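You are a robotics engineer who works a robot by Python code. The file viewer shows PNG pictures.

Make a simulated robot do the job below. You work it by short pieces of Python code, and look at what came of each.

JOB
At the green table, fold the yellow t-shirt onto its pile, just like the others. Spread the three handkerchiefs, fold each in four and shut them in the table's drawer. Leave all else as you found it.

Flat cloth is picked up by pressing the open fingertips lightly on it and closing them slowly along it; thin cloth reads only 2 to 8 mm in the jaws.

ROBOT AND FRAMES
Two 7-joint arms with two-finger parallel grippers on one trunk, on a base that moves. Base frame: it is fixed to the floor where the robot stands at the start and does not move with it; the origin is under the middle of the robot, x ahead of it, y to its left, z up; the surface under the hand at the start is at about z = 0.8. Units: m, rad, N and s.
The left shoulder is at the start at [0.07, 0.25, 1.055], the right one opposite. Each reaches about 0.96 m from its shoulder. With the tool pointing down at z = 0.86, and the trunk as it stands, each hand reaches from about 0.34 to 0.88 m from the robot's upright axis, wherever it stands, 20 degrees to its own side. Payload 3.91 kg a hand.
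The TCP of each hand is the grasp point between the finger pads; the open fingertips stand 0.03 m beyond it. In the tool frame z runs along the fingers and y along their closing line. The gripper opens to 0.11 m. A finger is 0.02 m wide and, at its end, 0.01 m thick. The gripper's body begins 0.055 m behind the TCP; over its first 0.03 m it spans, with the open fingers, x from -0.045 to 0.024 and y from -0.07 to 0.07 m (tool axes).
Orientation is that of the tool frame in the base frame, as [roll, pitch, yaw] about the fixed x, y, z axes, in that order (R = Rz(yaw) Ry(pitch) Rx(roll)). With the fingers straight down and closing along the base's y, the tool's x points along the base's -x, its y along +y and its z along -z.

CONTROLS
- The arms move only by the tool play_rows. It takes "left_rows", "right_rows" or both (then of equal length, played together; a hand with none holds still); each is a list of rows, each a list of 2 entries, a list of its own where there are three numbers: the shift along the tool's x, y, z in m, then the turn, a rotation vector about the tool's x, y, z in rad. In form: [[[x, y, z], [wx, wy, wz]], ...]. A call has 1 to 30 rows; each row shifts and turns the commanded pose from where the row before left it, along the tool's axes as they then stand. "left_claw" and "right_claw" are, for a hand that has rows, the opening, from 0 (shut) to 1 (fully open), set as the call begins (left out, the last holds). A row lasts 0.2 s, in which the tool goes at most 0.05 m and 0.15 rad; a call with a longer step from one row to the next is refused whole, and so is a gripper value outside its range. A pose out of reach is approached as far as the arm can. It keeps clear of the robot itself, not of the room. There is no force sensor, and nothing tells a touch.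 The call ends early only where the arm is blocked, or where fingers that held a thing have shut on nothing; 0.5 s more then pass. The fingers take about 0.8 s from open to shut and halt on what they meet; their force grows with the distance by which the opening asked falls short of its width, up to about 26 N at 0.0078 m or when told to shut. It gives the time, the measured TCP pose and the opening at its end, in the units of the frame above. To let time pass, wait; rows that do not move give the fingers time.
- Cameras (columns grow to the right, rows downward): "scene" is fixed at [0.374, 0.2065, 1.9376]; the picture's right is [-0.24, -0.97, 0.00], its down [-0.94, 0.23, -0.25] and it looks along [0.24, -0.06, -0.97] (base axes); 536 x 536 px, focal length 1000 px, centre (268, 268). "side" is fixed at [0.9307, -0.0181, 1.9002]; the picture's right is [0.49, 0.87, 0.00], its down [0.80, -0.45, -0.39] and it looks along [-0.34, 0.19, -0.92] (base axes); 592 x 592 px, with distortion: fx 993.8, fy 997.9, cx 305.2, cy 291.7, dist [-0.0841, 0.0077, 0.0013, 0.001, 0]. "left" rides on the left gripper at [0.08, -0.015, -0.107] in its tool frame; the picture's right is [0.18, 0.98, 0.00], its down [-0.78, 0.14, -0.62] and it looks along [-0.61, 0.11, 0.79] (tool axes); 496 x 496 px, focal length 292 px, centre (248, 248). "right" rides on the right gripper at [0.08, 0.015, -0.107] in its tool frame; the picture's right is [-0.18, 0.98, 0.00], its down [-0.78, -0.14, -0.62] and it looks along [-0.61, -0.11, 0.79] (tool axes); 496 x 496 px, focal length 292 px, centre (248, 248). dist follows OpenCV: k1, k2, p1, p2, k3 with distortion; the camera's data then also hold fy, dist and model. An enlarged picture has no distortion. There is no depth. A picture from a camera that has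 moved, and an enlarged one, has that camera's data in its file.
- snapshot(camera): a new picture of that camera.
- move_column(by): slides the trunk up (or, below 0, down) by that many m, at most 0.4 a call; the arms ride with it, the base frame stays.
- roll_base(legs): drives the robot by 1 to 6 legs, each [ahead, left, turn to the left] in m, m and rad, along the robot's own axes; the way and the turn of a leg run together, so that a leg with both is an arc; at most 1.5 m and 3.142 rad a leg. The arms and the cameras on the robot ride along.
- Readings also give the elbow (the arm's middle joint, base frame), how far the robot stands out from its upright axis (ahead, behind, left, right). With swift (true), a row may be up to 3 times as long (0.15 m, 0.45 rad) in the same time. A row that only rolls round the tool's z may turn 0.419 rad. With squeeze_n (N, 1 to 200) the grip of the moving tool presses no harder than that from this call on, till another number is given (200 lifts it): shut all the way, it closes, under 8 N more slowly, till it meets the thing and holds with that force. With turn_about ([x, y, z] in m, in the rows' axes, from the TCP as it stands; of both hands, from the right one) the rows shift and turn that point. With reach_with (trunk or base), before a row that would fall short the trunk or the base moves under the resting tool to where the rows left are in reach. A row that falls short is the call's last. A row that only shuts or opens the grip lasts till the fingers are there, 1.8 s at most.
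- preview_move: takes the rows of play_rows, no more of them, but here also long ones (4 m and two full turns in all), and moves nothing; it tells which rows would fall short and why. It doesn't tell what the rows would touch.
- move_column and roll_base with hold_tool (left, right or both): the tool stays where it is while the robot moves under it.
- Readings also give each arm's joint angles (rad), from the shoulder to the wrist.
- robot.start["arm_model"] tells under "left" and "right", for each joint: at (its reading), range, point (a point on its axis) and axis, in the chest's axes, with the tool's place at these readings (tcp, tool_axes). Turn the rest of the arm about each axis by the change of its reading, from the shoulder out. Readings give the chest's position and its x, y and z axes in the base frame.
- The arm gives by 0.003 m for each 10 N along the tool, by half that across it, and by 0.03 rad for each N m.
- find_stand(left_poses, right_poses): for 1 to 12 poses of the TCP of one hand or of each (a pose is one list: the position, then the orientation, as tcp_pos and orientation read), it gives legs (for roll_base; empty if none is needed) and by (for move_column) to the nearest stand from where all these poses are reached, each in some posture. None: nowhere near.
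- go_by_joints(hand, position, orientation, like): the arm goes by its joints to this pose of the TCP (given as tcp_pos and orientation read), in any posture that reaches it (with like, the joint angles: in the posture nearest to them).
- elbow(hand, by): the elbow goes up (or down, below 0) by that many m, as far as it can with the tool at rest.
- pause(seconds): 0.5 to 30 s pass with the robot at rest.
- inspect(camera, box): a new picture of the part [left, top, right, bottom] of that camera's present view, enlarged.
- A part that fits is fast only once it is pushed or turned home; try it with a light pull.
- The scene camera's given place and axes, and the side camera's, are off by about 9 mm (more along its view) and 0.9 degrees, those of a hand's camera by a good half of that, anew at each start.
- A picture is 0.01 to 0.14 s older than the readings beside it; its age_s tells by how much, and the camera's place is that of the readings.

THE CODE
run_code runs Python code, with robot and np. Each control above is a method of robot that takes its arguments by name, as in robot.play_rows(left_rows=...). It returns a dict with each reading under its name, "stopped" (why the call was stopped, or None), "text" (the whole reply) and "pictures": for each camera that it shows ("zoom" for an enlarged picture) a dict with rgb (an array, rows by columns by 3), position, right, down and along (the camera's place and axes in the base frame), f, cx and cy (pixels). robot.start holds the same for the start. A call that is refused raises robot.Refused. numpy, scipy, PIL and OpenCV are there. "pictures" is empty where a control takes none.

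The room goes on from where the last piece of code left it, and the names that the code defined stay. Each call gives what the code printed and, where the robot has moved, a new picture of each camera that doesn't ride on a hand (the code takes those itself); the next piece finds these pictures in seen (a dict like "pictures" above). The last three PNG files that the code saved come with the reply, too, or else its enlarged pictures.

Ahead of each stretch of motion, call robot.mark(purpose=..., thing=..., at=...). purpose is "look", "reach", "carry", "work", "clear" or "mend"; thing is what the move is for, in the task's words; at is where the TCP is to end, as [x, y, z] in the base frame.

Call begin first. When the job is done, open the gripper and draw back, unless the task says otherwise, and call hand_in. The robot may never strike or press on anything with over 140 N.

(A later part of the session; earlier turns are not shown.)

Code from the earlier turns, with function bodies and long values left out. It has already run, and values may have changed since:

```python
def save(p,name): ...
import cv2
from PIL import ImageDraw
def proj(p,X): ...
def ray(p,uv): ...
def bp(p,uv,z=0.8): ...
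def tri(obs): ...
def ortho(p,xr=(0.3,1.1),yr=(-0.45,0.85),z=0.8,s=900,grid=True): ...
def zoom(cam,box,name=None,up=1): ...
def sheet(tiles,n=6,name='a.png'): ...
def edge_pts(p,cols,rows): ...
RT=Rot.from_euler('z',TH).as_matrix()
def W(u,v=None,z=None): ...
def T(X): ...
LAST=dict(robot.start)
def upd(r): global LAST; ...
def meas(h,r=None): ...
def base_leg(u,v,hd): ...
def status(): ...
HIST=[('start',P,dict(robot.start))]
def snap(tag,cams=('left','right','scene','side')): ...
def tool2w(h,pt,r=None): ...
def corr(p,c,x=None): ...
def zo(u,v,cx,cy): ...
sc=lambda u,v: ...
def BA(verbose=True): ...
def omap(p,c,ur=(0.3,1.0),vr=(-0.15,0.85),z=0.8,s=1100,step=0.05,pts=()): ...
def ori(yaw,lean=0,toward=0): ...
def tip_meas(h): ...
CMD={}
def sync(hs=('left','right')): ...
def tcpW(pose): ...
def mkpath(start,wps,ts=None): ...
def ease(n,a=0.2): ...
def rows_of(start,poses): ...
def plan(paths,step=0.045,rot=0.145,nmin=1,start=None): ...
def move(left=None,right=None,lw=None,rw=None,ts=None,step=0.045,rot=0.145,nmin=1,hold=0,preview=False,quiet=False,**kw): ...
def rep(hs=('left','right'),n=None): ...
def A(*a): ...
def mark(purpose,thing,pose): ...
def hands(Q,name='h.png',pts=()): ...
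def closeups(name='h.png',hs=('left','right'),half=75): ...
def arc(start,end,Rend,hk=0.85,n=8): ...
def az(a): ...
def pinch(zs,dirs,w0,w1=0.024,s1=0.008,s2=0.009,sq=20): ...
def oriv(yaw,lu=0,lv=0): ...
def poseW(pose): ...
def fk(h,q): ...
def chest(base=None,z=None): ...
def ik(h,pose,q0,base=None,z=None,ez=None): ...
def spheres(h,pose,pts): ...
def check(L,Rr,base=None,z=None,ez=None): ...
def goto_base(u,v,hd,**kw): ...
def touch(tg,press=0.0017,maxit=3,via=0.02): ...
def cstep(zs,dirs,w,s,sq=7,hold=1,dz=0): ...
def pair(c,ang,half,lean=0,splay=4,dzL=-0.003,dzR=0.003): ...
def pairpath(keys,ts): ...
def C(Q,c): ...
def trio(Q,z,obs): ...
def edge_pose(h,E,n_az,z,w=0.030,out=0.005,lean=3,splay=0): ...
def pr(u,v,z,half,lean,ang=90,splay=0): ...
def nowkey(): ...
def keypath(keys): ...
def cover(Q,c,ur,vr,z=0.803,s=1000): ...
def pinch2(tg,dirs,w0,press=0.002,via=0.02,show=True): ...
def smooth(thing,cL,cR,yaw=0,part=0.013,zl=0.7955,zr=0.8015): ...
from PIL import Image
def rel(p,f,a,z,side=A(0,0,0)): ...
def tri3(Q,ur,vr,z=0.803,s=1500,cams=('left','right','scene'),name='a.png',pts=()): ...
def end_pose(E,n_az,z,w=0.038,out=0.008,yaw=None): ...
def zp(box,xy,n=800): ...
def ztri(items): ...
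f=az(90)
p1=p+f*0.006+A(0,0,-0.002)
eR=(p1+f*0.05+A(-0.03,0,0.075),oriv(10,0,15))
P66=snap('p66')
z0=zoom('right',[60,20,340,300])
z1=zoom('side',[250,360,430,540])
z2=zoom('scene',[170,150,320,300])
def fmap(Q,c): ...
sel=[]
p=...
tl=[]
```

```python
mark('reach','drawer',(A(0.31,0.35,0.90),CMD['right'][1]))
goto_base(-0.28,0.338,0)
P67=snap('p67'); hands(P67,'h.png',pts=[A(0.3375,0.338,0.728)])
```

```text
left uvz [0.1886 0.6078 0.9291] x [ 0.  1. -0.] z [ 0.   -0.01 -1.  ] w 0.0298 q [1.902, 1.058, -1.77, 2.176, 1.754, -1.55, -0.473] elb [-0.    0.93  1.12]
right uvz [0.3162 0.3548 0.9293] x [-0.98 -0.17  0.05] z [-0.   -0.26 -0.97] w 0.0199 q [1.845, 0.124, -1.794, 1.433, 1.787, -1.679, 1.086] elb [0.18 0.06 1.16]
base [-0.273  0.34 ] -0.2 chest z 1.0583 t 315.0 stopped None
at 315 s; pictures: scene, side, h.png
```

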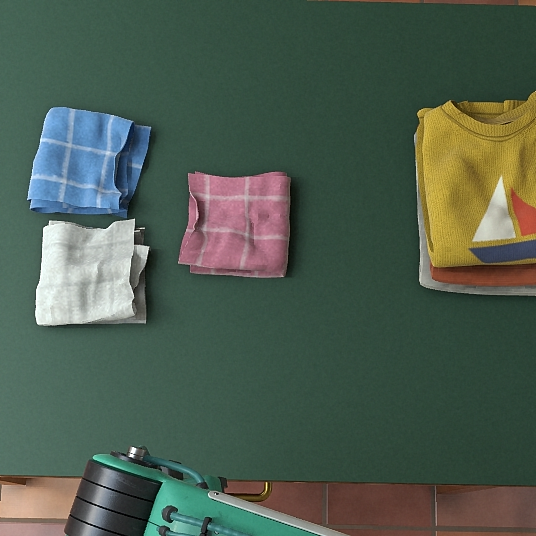

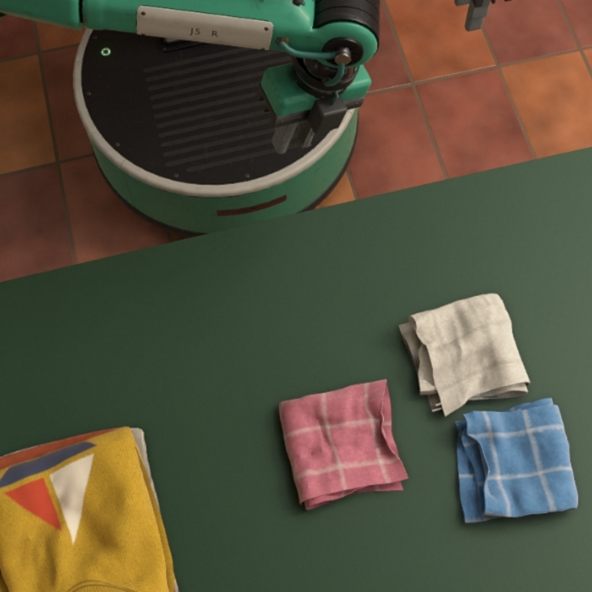

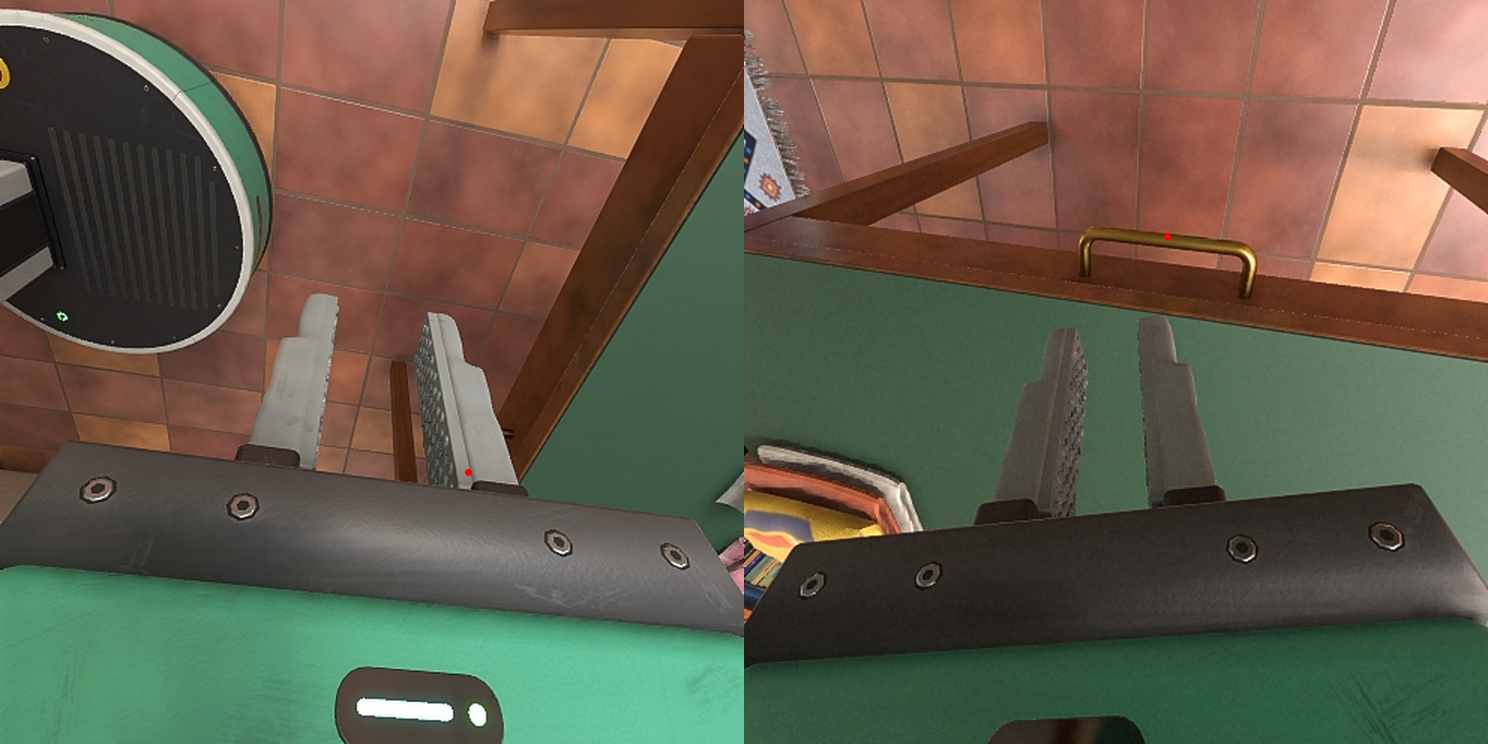

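```python
za=zoom('right',[0,60,250,310]); zb=zoom('right',[246,60,496,310])
def enh(z,n=900):
    a=np.array(Image.fromarray(z['rgb']).resize((n,n),Image.LANCZOS)).astype(float); return Image.fromarray(np.clip((a/255)**0.6*255,0,255).astype(np.uint8))
sheet([enh(za),enh(zb)],2,'a.png')
# front elevation map at u=0.372
def fmapv(p,u,vr,zr,s=1800):
    vs=vr[1]-np.arange(int((vr[1]-vr[0])*s))/s; zz=zr[1]-np.arange(int((zr[1]-zr[0])*s))/s
    Z,V=np.meshgrid(zz,vs,indexing='ij'); uv=proj(p,np.stack([np.full_like(Z,u),V,Z],-1)@RT.T).astype(np.float32)
    a=cv2.remap(p['rgb'],uv[...,0]-0.5,uv[...,1]-0.5,cv2.INTER_CUBIC); im=Image.fromarray(np.clip((a/255.)**0.6*255,0,255).astype(np.uint8)); d=ImageDraw.Draw(im,'RGBA')
    for y in np.arange(np.ceil(vr[0]/0.05)*0.05,vr[1],0.05): d.text(((vr[1]-y)*s,2),f'|{y:.2f}',fill='white')
    for y in np.arange(np.ceil(zr[0]/0.02)*0.02,zr[1],0.02): d.text((2,(zr[1]-y)*s),f'_{y:.2f}',fill='white')
    return im
sheet([fmapv(C(P67,'right'),0.372,(-0.1,0.8),(0.6,0.82)),fmapv(C(P67,'left'),0.372,(-0.1,0.8),(0.6,0.82))],1,'b.png')
```

```text
at 315 s; pictures: a.png, b.png
```

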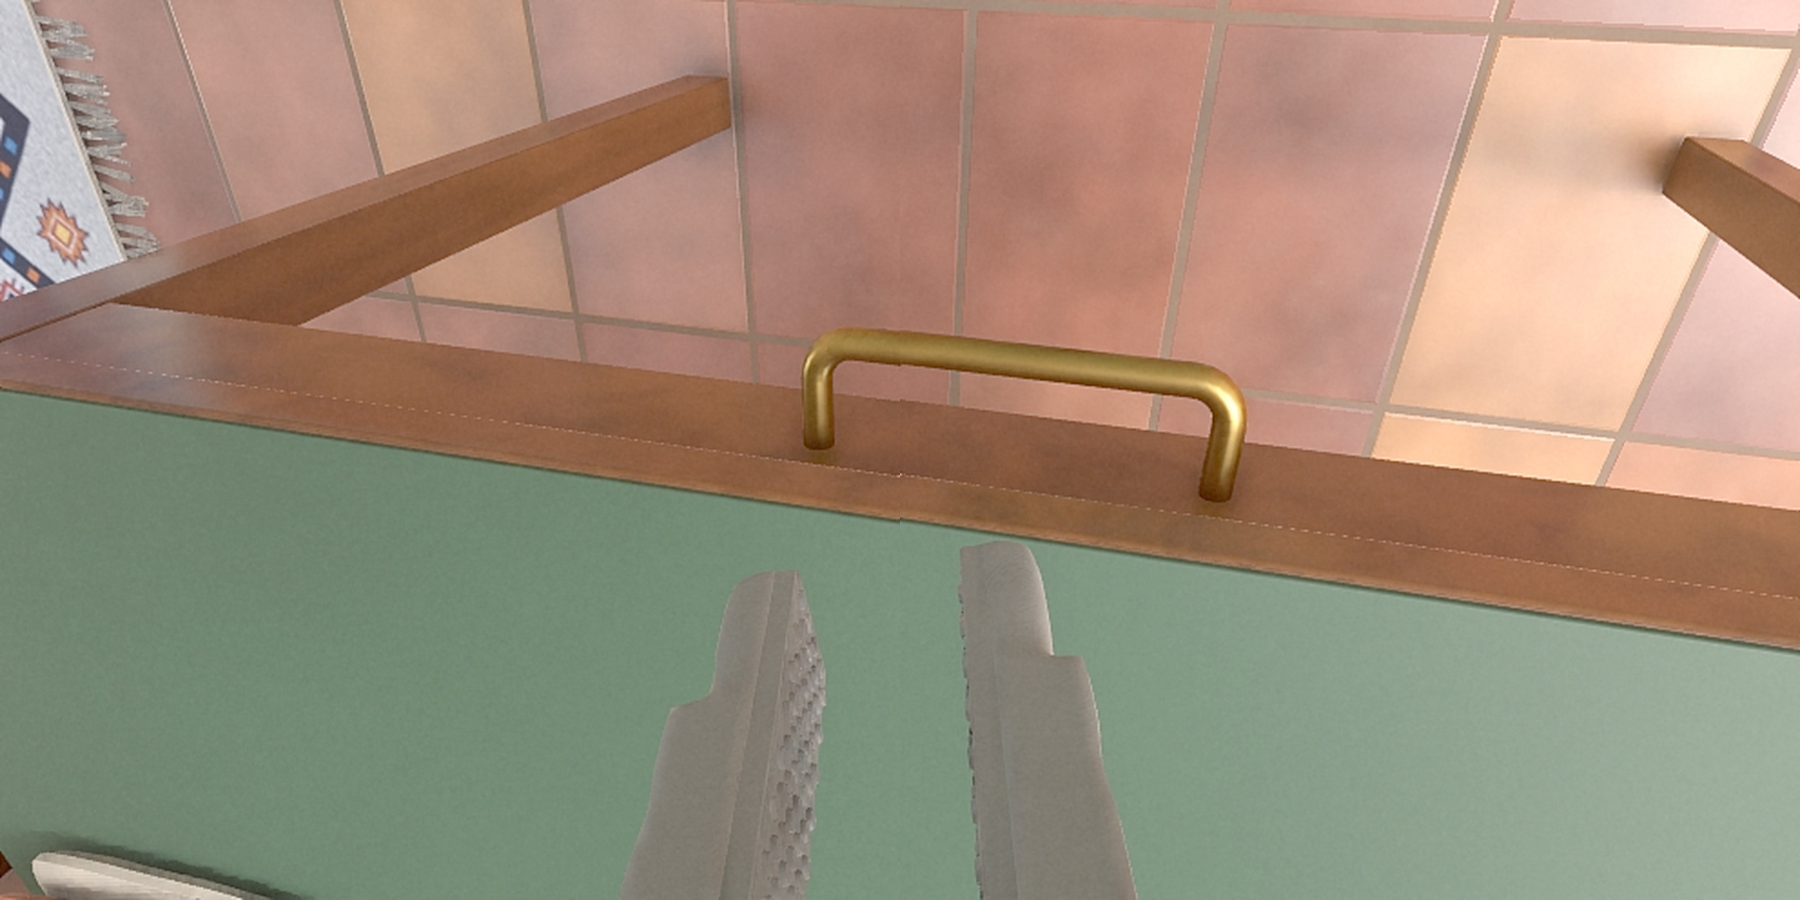

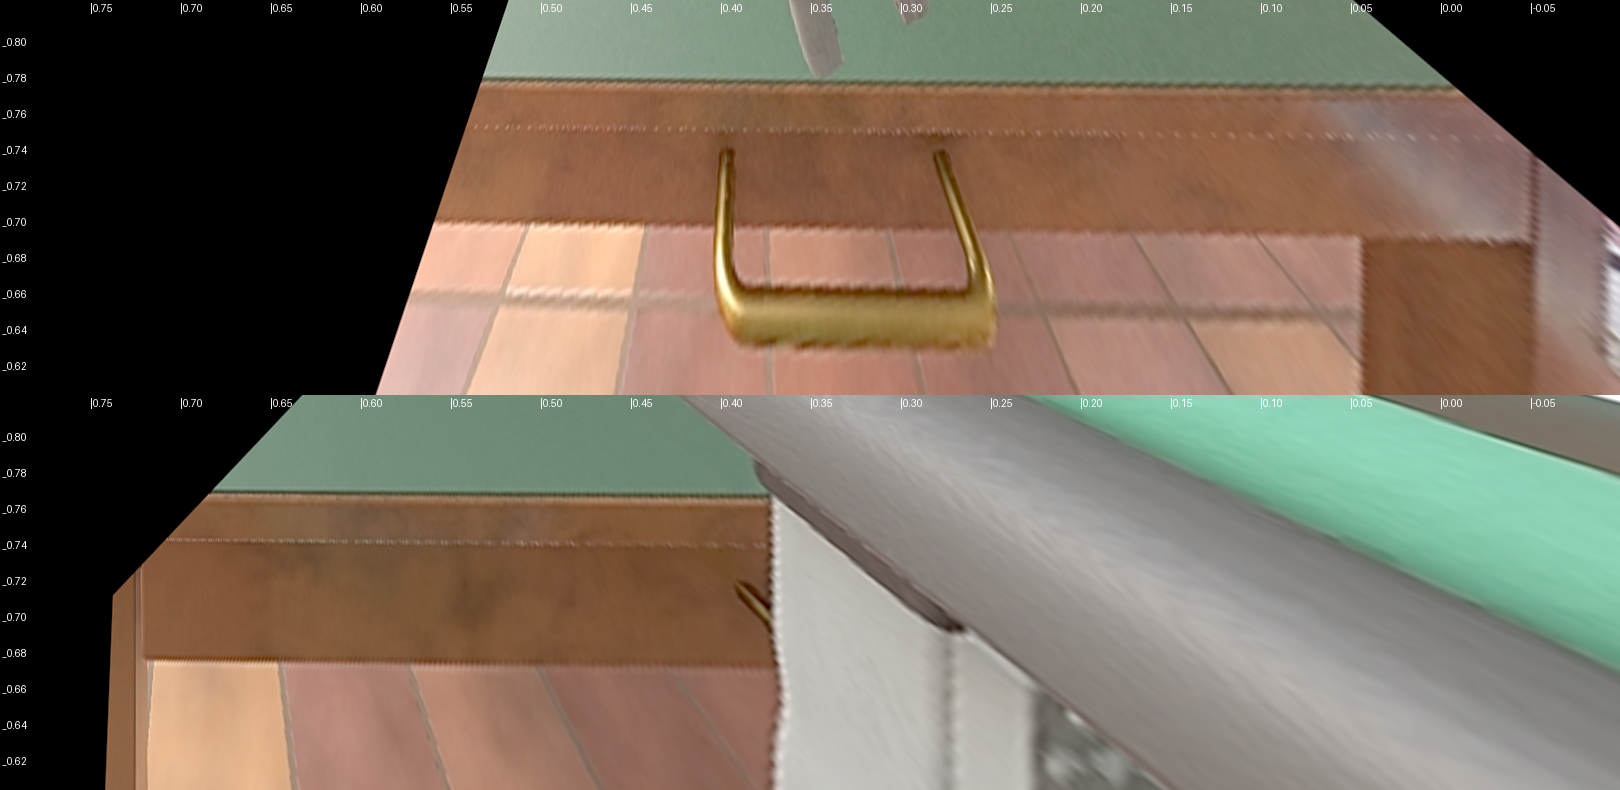

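```python
Rh=oriv(89.6,-45,0.3); dd=Rh.apply([0,0,1]); bar=A(0.339,0.338,0.730)
gH=(bar+dd*0.013,Rh); preH=(gH[0]-dd*0.05,Rh); endH=(gH[0]+az(179.6)*0.21,Rh)
check([CMD['left']]*4,[(A(0.295,0.345,0.83),oriv(55,-28,6)),preH,gH,endH])
mark('reach','drawer',gH)
r=move(right=[(A(0.29,0.345,0.83),oriv(58,-30,5)),preH],ts=[0,0.6,1],preview=True)
if 'every row' in r['text']:
    move(right=[(A(0.29,0.345,0.83),oriv(58,-30,5)),preH],ts=[0,0.6,1],rw=0.028,squeeze_n=200)
P68=snap('p68'); hands(P68,'h.png',pts=[bar,bar+A(0,0.04,0),bar-A(0,0.04,0)])
z0=zoom('right',[130,80,390,340],'a.png',up=1.6)
```

```text
[0.189 0.608 0.899] clr 0.134 15 11 err 0.000 0.000 [ 1.9  1.1 -1.8  2.2  1.8 -1.5 -0.5] [ 1.8  0.2 -1.9  1.9  1.2 -1.4  0.7]
[0.189 0.608 0.899] clr 0.184 15 11 err 0.000 0.000 [ 1.9  1.1 -1.8  2.2  1.8 -1.5 -0.5] [ 1.8  0.2 -2.2  2.   0.7 -1.3  0.6]
[0.189 0.608 0.899] clr 0.198 15 11 err 0.000 0.000 [ 1.9  1.1 -1.8  2.2  1.8 -1.5 -0.5] [ 1.8  0.1 -2.3  1.8  0.7 -1.1  0.6]
[0.189 0.608 0.899] clr 0.251 14 10 err 0.000 0.000 [ 1.9  1.1 -1.8  2.2  1.8 -1.5 -0.5] [ 1.8 -0.1 -2.3  2.3  0.7 -1.5  1.1]
13 rows: every row is in reach
right tip [0.3131 0.3376 0.7561] err mm [ 0.2 -0.5 -0. ] rot [ 0.2 -0.1 -0.1] w 0.0279 q [ 1.8   0.16 -2.22  1.97  0.72 -1.24  0.6 ]
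rows 13 t 318.0 chest z 1.0573
at 318 s; pictures: scene, side, h.png, a.png
```

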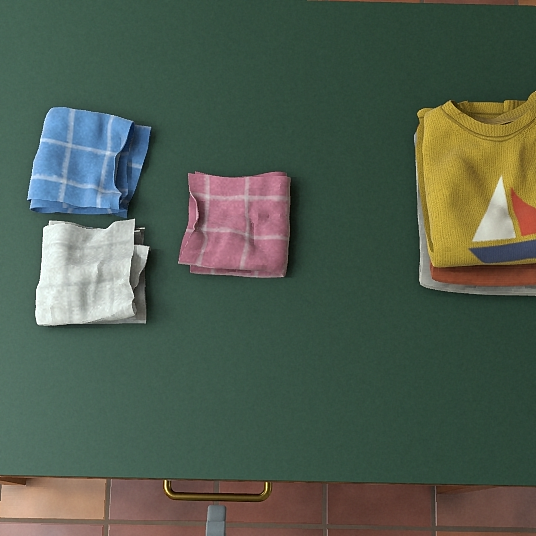

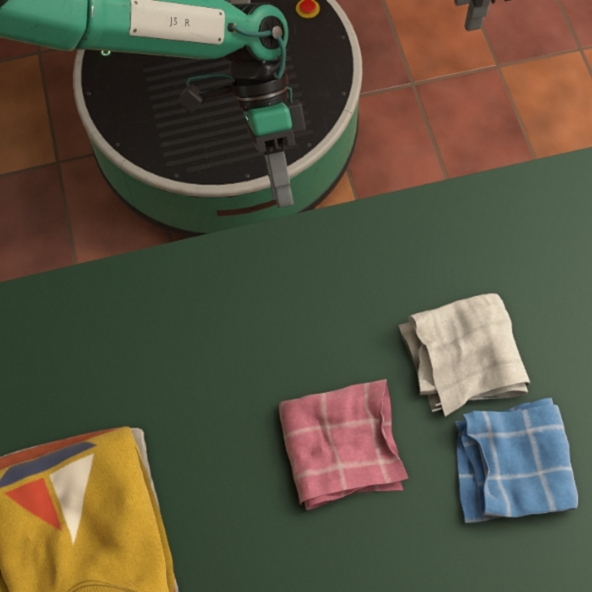

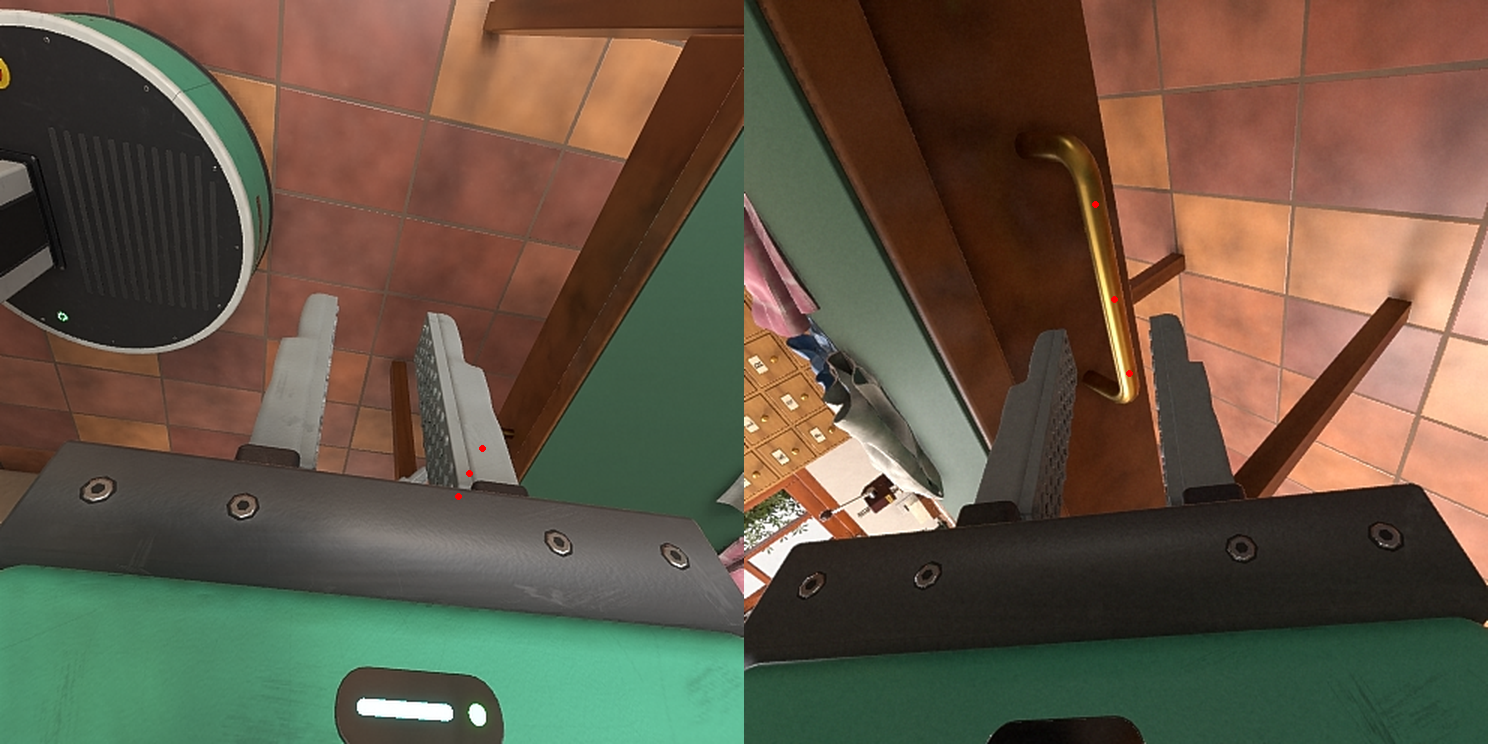

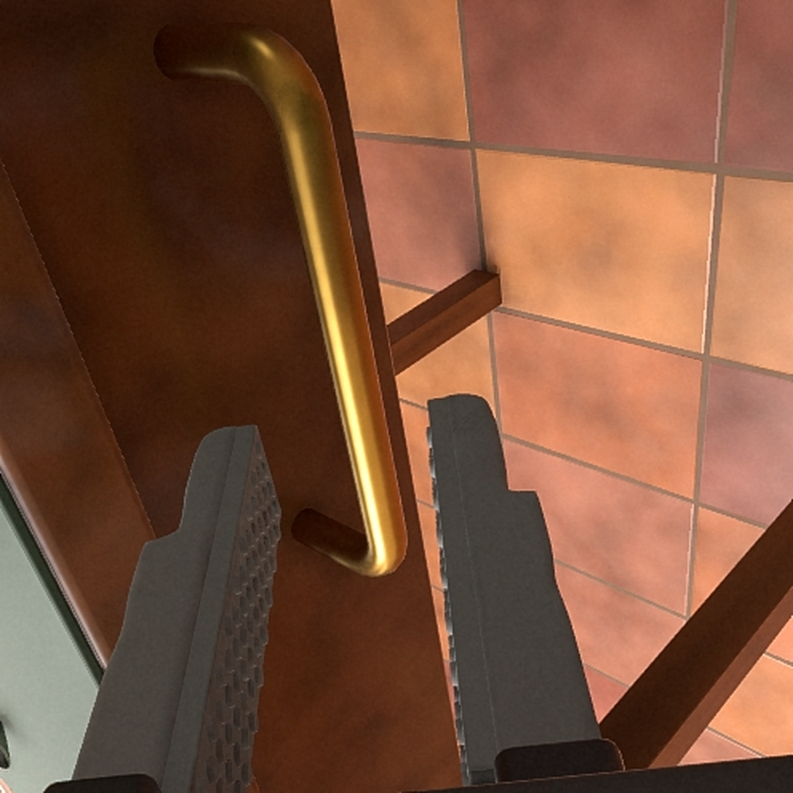

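```python
def zp2(box,xy,n): return np.array([box[0]+xy[0]*(box[2]-box[0])/n, box[1]+xy[1]*(box[3]-box[1])/n])
A1=[0,60,250,310]; A2=[246,60,496,310]; B=[130,80,390,340]
for nm,(bx,a),b in [('foot R',(A1,(819,440)),(168,52)),('foot L',(A2,(316,492)),(302,526)),('bend R',(A1,(825,352)),(283,68)),('bend L',(A2,(322,388)),(385,556))]:
    X,e=tri([(C(P67,'right'),zp2(bx,a,900)),(C(P68,'right'),zp2(B,b,793))]); print(nm,T(X).round(4),np.round(e,4))
# bar axis as the intersection of two view planes
def plane(p,a,b):
    ra=(a[0]-p['cx'])/p['f']*p['right']+(a[1]-p['cy'])/p['f']*p['down']+p['along']; rb=(b[0]-p['cx'])/p['f']*p['right']+(b[1]-p['cy'])/p['f']*p['down']+p['along']
    n=np.cross(ra,rb); return T(n/np.linalg.norm(n)),T(p['position'])
n1,o1=plane(C(P67,'right'),zp2(A1,(870,346),900),zp2(A2,(270,377),900))
n2,o2=plane(C(P68,'right'),zp2(B,(316,200),793),zp2(B,(379,500),793))
X=np.linalg.solve(np.array([n1,n2,[0,1,0]]),[n1@o1,n2@o2,0.338]); print('bar',X.round(4))
```

```text
foot R [0.3704 0.2774 0.7341] [0.0009 0.0009]
foot L [0.3728 0.3959 0.7318] [0.0009 0.0009]
bend R [0.3426 0.2801 0.7305] [0.0002 0.0002]
bend L [0.3415 0.3921 0.7307] [0.0006 0.0006]
bar [0.339  0.338  0.7317]
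at 318 s; pictures: none, as the robot has not moved
```

```python
bar=A(0.339,0.338,0.7317); gH=(bar+dd*0.014,Rh)
move(right=[gH],nmin=3,step=0.025,quiet=True)
move(right=[gH],rw=0.0,hold=2,squeeze_n=200)
pull=az(179.6)
mark('work','drawer',(gH[0]+pull*0.21,Rh))
if 0.005<LAST['right_grip_width']<0.014:
    move(right=[(gH[0]+pull*0.03,Rh)],step=0.012)
zoom('right',[130,80,390,340],'a.png',up=1.6)
```

```text
right tip [0.3484 0.3376 0.7218] err mm [-0.5 -0.3  0. ] rot [-0.3  0.1  0.2] w 0.0099 q [ 1.7   0.17 -2.2   1.84  0.67 -1.19  0.51]
rows 3 t 320.0 chest z 1.0551
right tip [0.3262 0.3378 0.722 ] err mm [ 7.3 -0.4  0.2] rot [-0.2 -0.7  0.2] w 0.0099 q [ 1.7   0.18 -2.2   1.91  0.64 -1.26  0.56]
rows 3 t 321.0 chest z 1.055
at 321 s; pictures: scene, side, a.png
```

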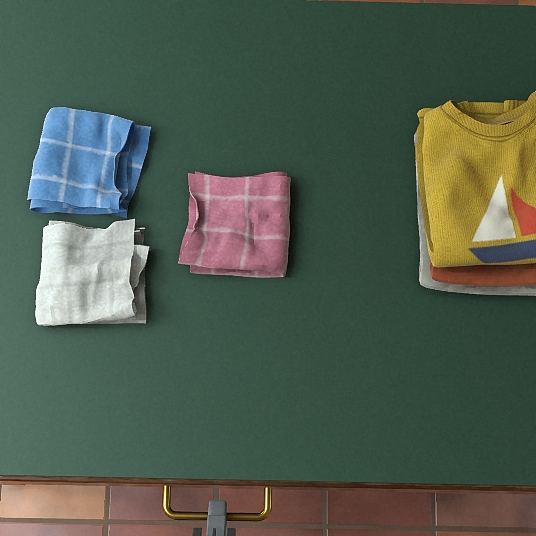

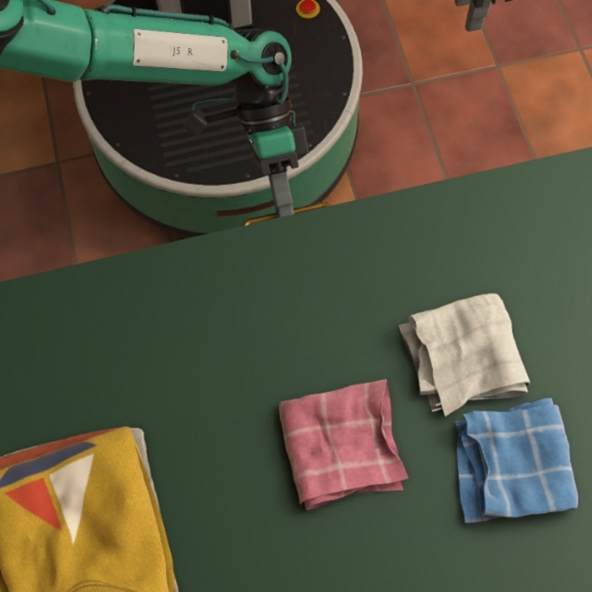

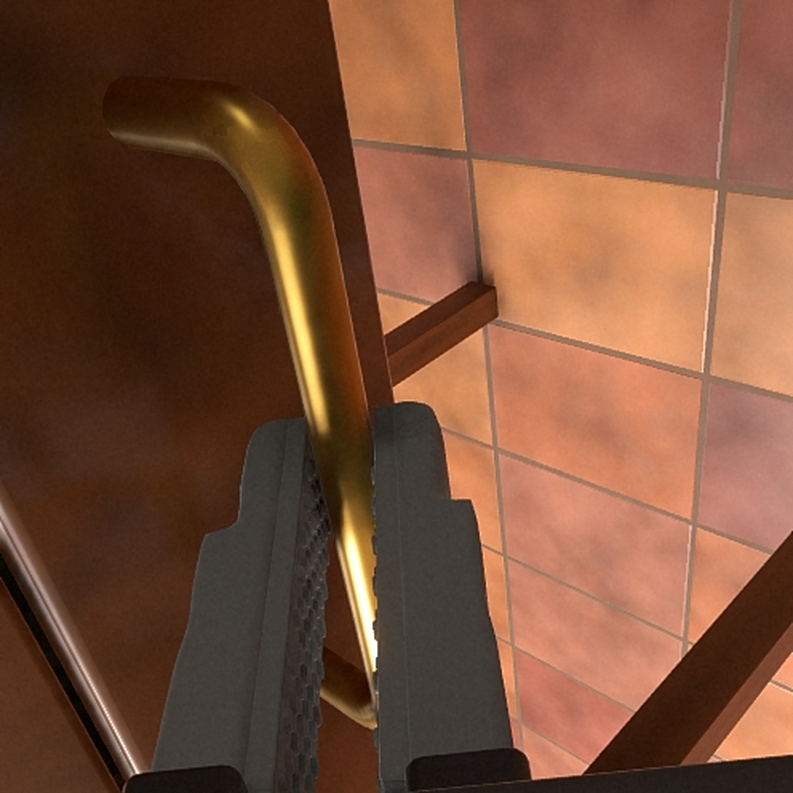

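```python
move(right=[(gH[0]+pull*0.12,Rh)],step=0.018)
if LAST['right_grip_width']>0.006 and np.linalg.norm(tip_meas('right')[0]-CMD['right'][0])<0.013:
    move(right=[(gH[0]+pull*0.215,Rh)],step=0.018)
zoom('right',[130,80,390,340],'a.png',up=1.6)
P69=snap('p69'); hands(P69,'h.png')
```

```text
right tip [0.2359 0.3393 0.7214] err mm [ 7.   0.5 -0.4] rot [-0.1 -0.6  0.2] w 0.0099 q [ 1.66  0.13 -2.21  2.11  0.6  -1.46  0.72]
rows 6 t 322.5 chest z 1.0588
right tip [0.1404 0.3407 0.7206] err mm [ 6.4  1.2 -1.2] rot [-0.  -0.6  0.2] w 0.0099 q [ 1.58  0.02 -2.2   2.28  0.6  -1.7   0.88]
rows 6 t 324.0 chest z 1.0585
at 324 s; pictures: scene, side, a.png, h.png
```

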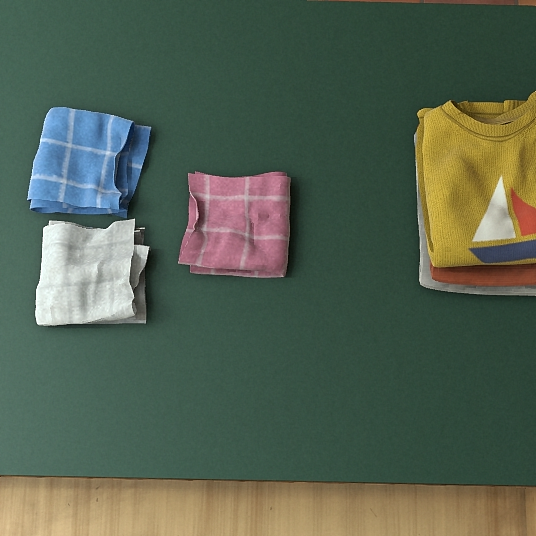

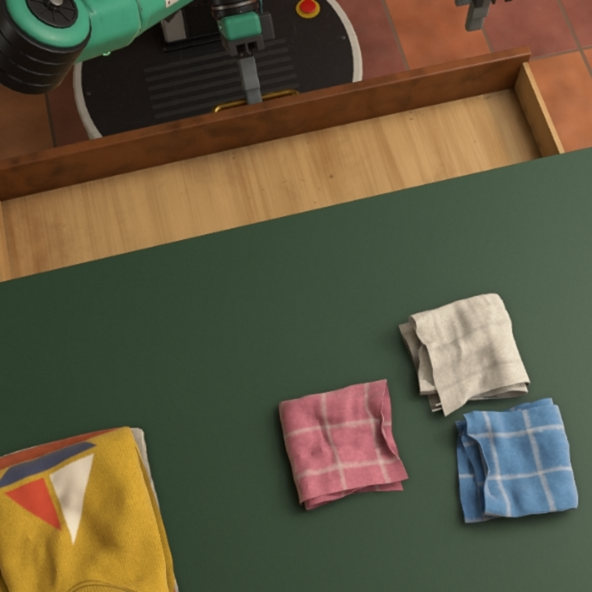

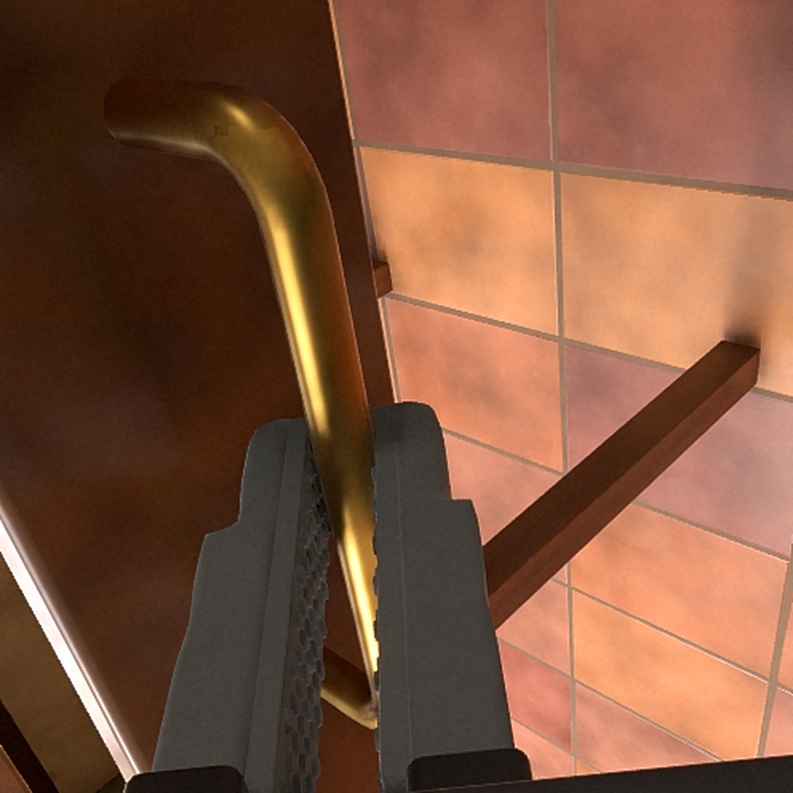

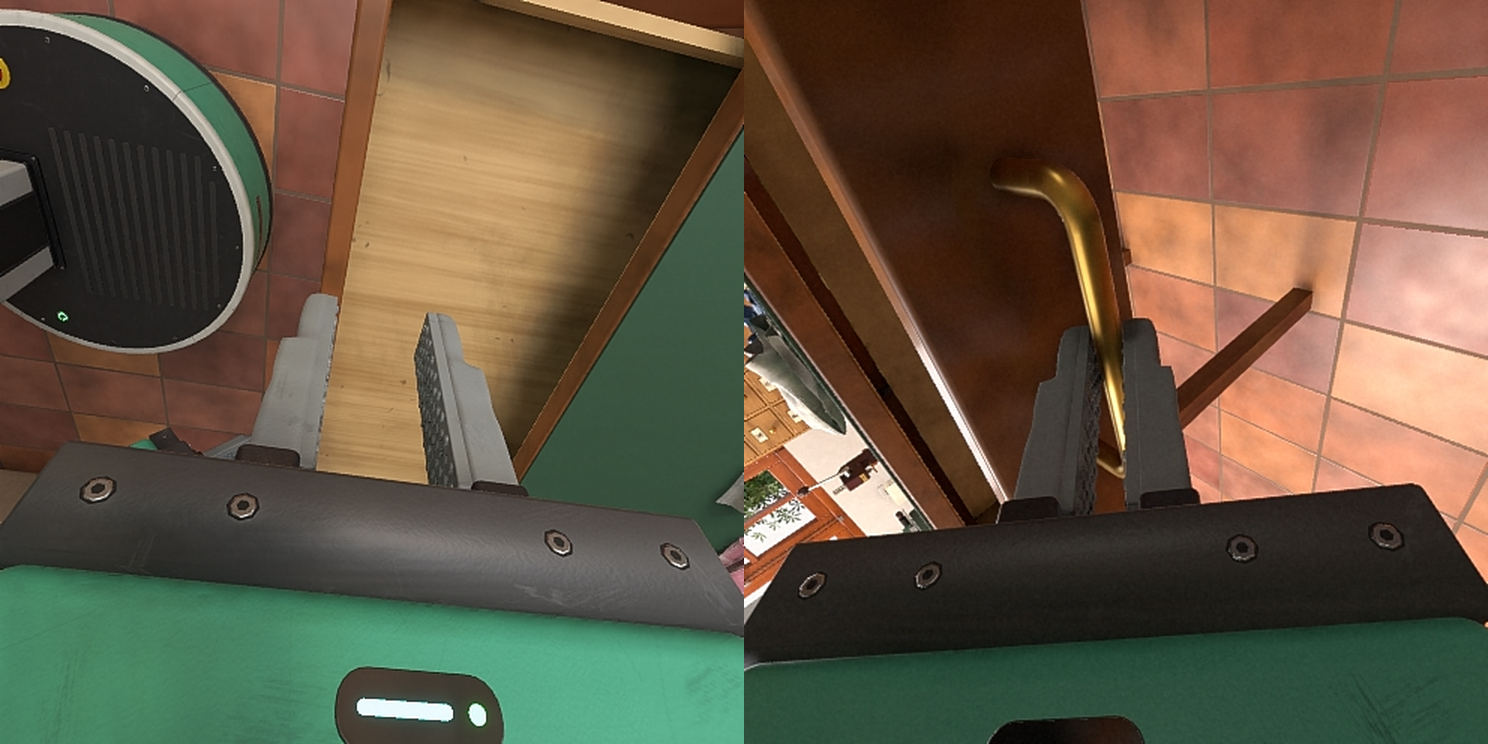

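```python
pm=tip_meas('right')[0].copy(); bar_open=pm-dd*0.014; print('bar now',bar_open.round(4))
DU=0.185
tR=(A(0.652-DU,0.268,0.885),oriv(0)); tL=(A(0.725-DU,0.548,0.885),oriv(-8))
Rw=[(pm+A(-0.022,0,0.027),oriv(89.6,-36,0)),(A(0.135,0.335,0.815),oriv(80,-20,0)),(A(0.26,0.31,0.875),oriv(50,-6,0)),tR]
Lw=[(A(0.195,0.607,0.90),oriv(-90)),(A(0.23,0.60,0.90),oriv(-80)),(A(0.35,0.585,0.895),oriv(-52)),tL]
check(Lw,Rw)
mark('clear','drawer',tR)
move(right=[(pm,Rh)],rw=0.03,hold=1,squeeze_n=200,quiet=True)
r=move(left=Lw,right=Rw,ts=[0,0.13,0.33,0.6,1],preview=True)
if 'every row' in r['text']: move(left=Lw,right=Rw,ts=[0,0.13,0.33,0.6,1],lw=0.04,rw=0.04)
P70=snap('p70'); hands(P70,'h.png')
sheet([omap(P69['left'],'left',ur=(0.12,0.42),vr=(0.3,0.78),z=0.692,s=1600,step=0.02),omap(P69['side'],'side',ur=(0.12,0.42),vr=(0.3,0.78),z=0.692,s=1600,step=0.02)],2,'a.png')
```

```text
bar now [0.1305 0.3407 0.7305]
[0.195 0.607 0.9  ] clr 0.237 14 11 err 0.000 0.000 [ 1.9  1.  -1.8  2.1  1.8 -1.5 -0.5] [ 1.8 -0.  -2.2  2.3  0.9 -1.5  0.9]
[0.23 0.6  0.9 ] clr 0.202 14 11 err 0.000 0.000 [ 1.9  1.  -1.8  2.   1.7 -1.5 -0.4] [ 1.8  0.3 -1.8  2.3  1.2 -1.4  0.6]
[0.35  0.585 0.895] clr 0.182 11 11 err 0.000 0.000 [ 1.8  0.8 -1.8  1.6  1.7 -1.5 -0.1] [ 1.8  0.4 -1.7  1.9  1.6 -1.5  0.6]
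[0.54  0.548 0.885] clr 0.151 14 13 err 0.000 0.000 [ 1.8  0.2 -2.   0.6  2.  -1.5  0.2] [ 1.8  0.2 -1.8  1.   1.8 -1.5  0.8]
18 rows: every row is in reach
left tip [0.5406 0.5468 0.8851] err mm [ 0.6 -1.2  0.1] rot [ 0.2 -0.   0. ] w 0.0399 q [ 1.71  0.25 -1.8   0.65  1.8  -1.56  0.25]
right tip [0.4672 0.2679 0.8852] err mm [ 0.2 -0.1  0.2] rot [-0.   0.1 -0. ] w 0.0399 q [ 1.69  0.22 -1.66  1.02  1.7  -1.58  0.79]
rows 18 t 329.4 chest z 1.0578
at 329 s; pictures: scene, side, h.png, a.png
```

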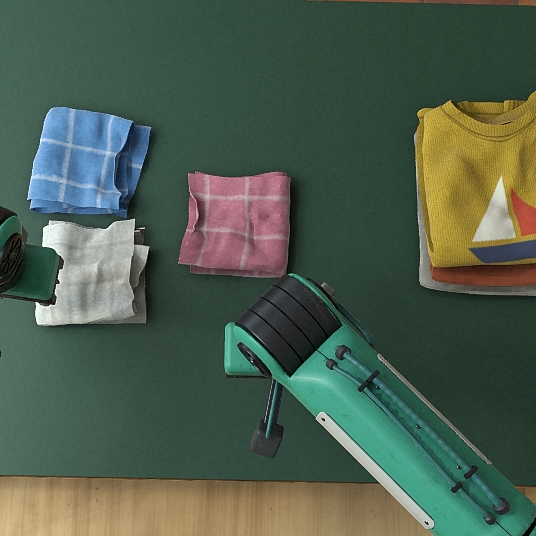

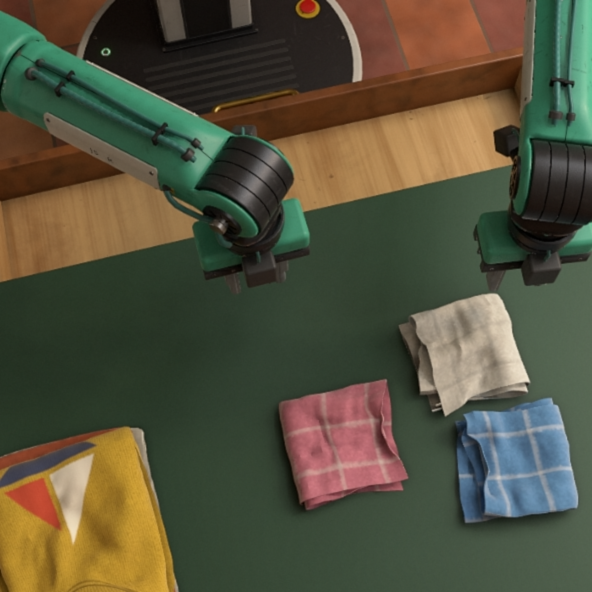

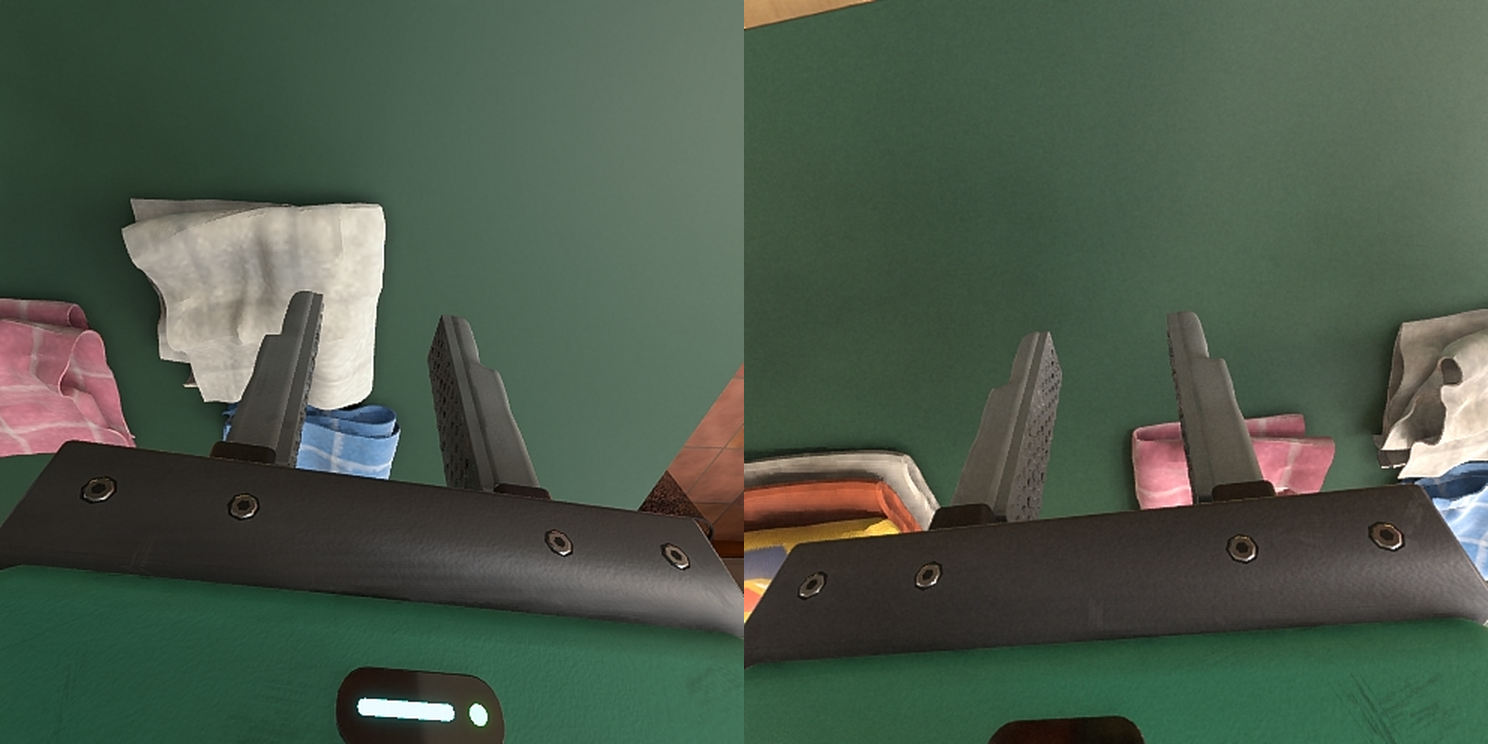

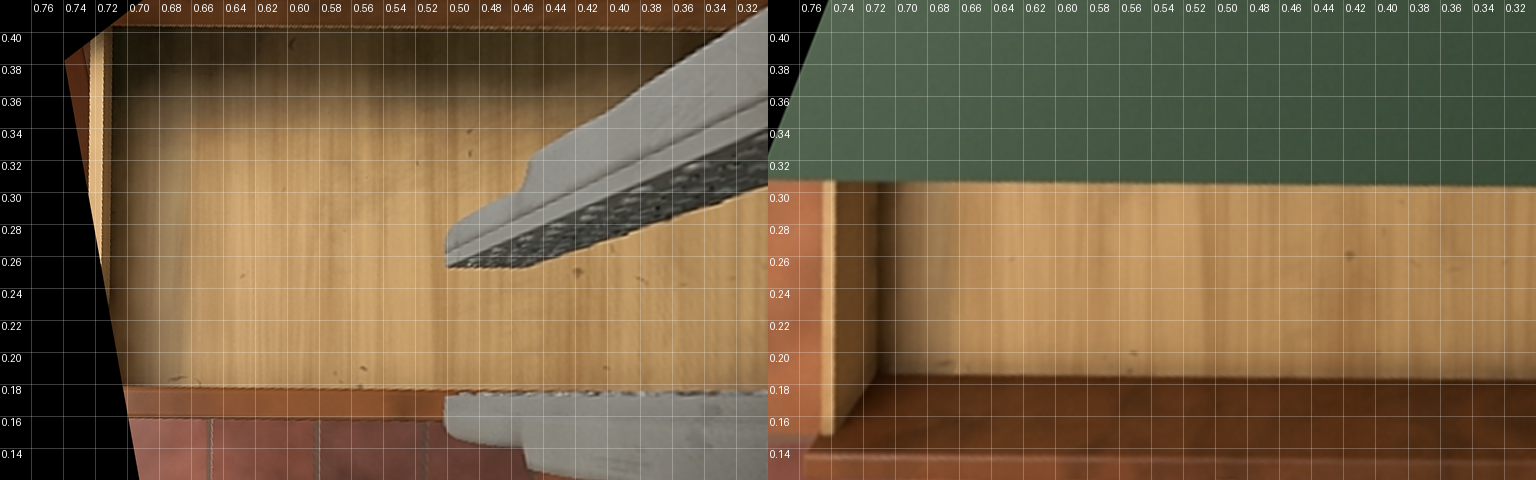

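```python
mark('reach','folded handkerchiefs',(A(0.652,0.268,0.885),oriv(0)))
goto_base(-0.085,0.34,0)
P71=snap('p71'); hands(P71,'h.png')
sheet([omap(P71['left'],'left',ur=(0.64,0.83),vr=(0.42,0.61),z=0.808,s=3600,step=0.02),omap(P71['right'],'right',ur=(0.56,0.75),vr=(0.22,0.41),z=0.813,s=3600,step=0.02)],2,'a.png')
```

```text
left uvz [0.7297 0.5477 0.9142] x [-0.99  0.14  0.  ] z [-0.  0. -1.] w 0.0399 q [1.71, 0.248, -1.796, 0.654, 1.799, -1.559, 0.25] elb [0.37 0.67 1.11]
right uvz [0.6563 0.2684 0.9148] x [-1. -0.  0.] z [-0. -0. -1.] w 0.0399 q [1.691, 0.227, -1.66, 1.021, 1.702, -1.578, 0.787] elb [0.38 0.02 1.1 ]
base [-0.084  0.342] -0.1 chest z 1.0578 t 331.6 stopped None
at 332 s; pictures: scene, side, h.png, a.png
```

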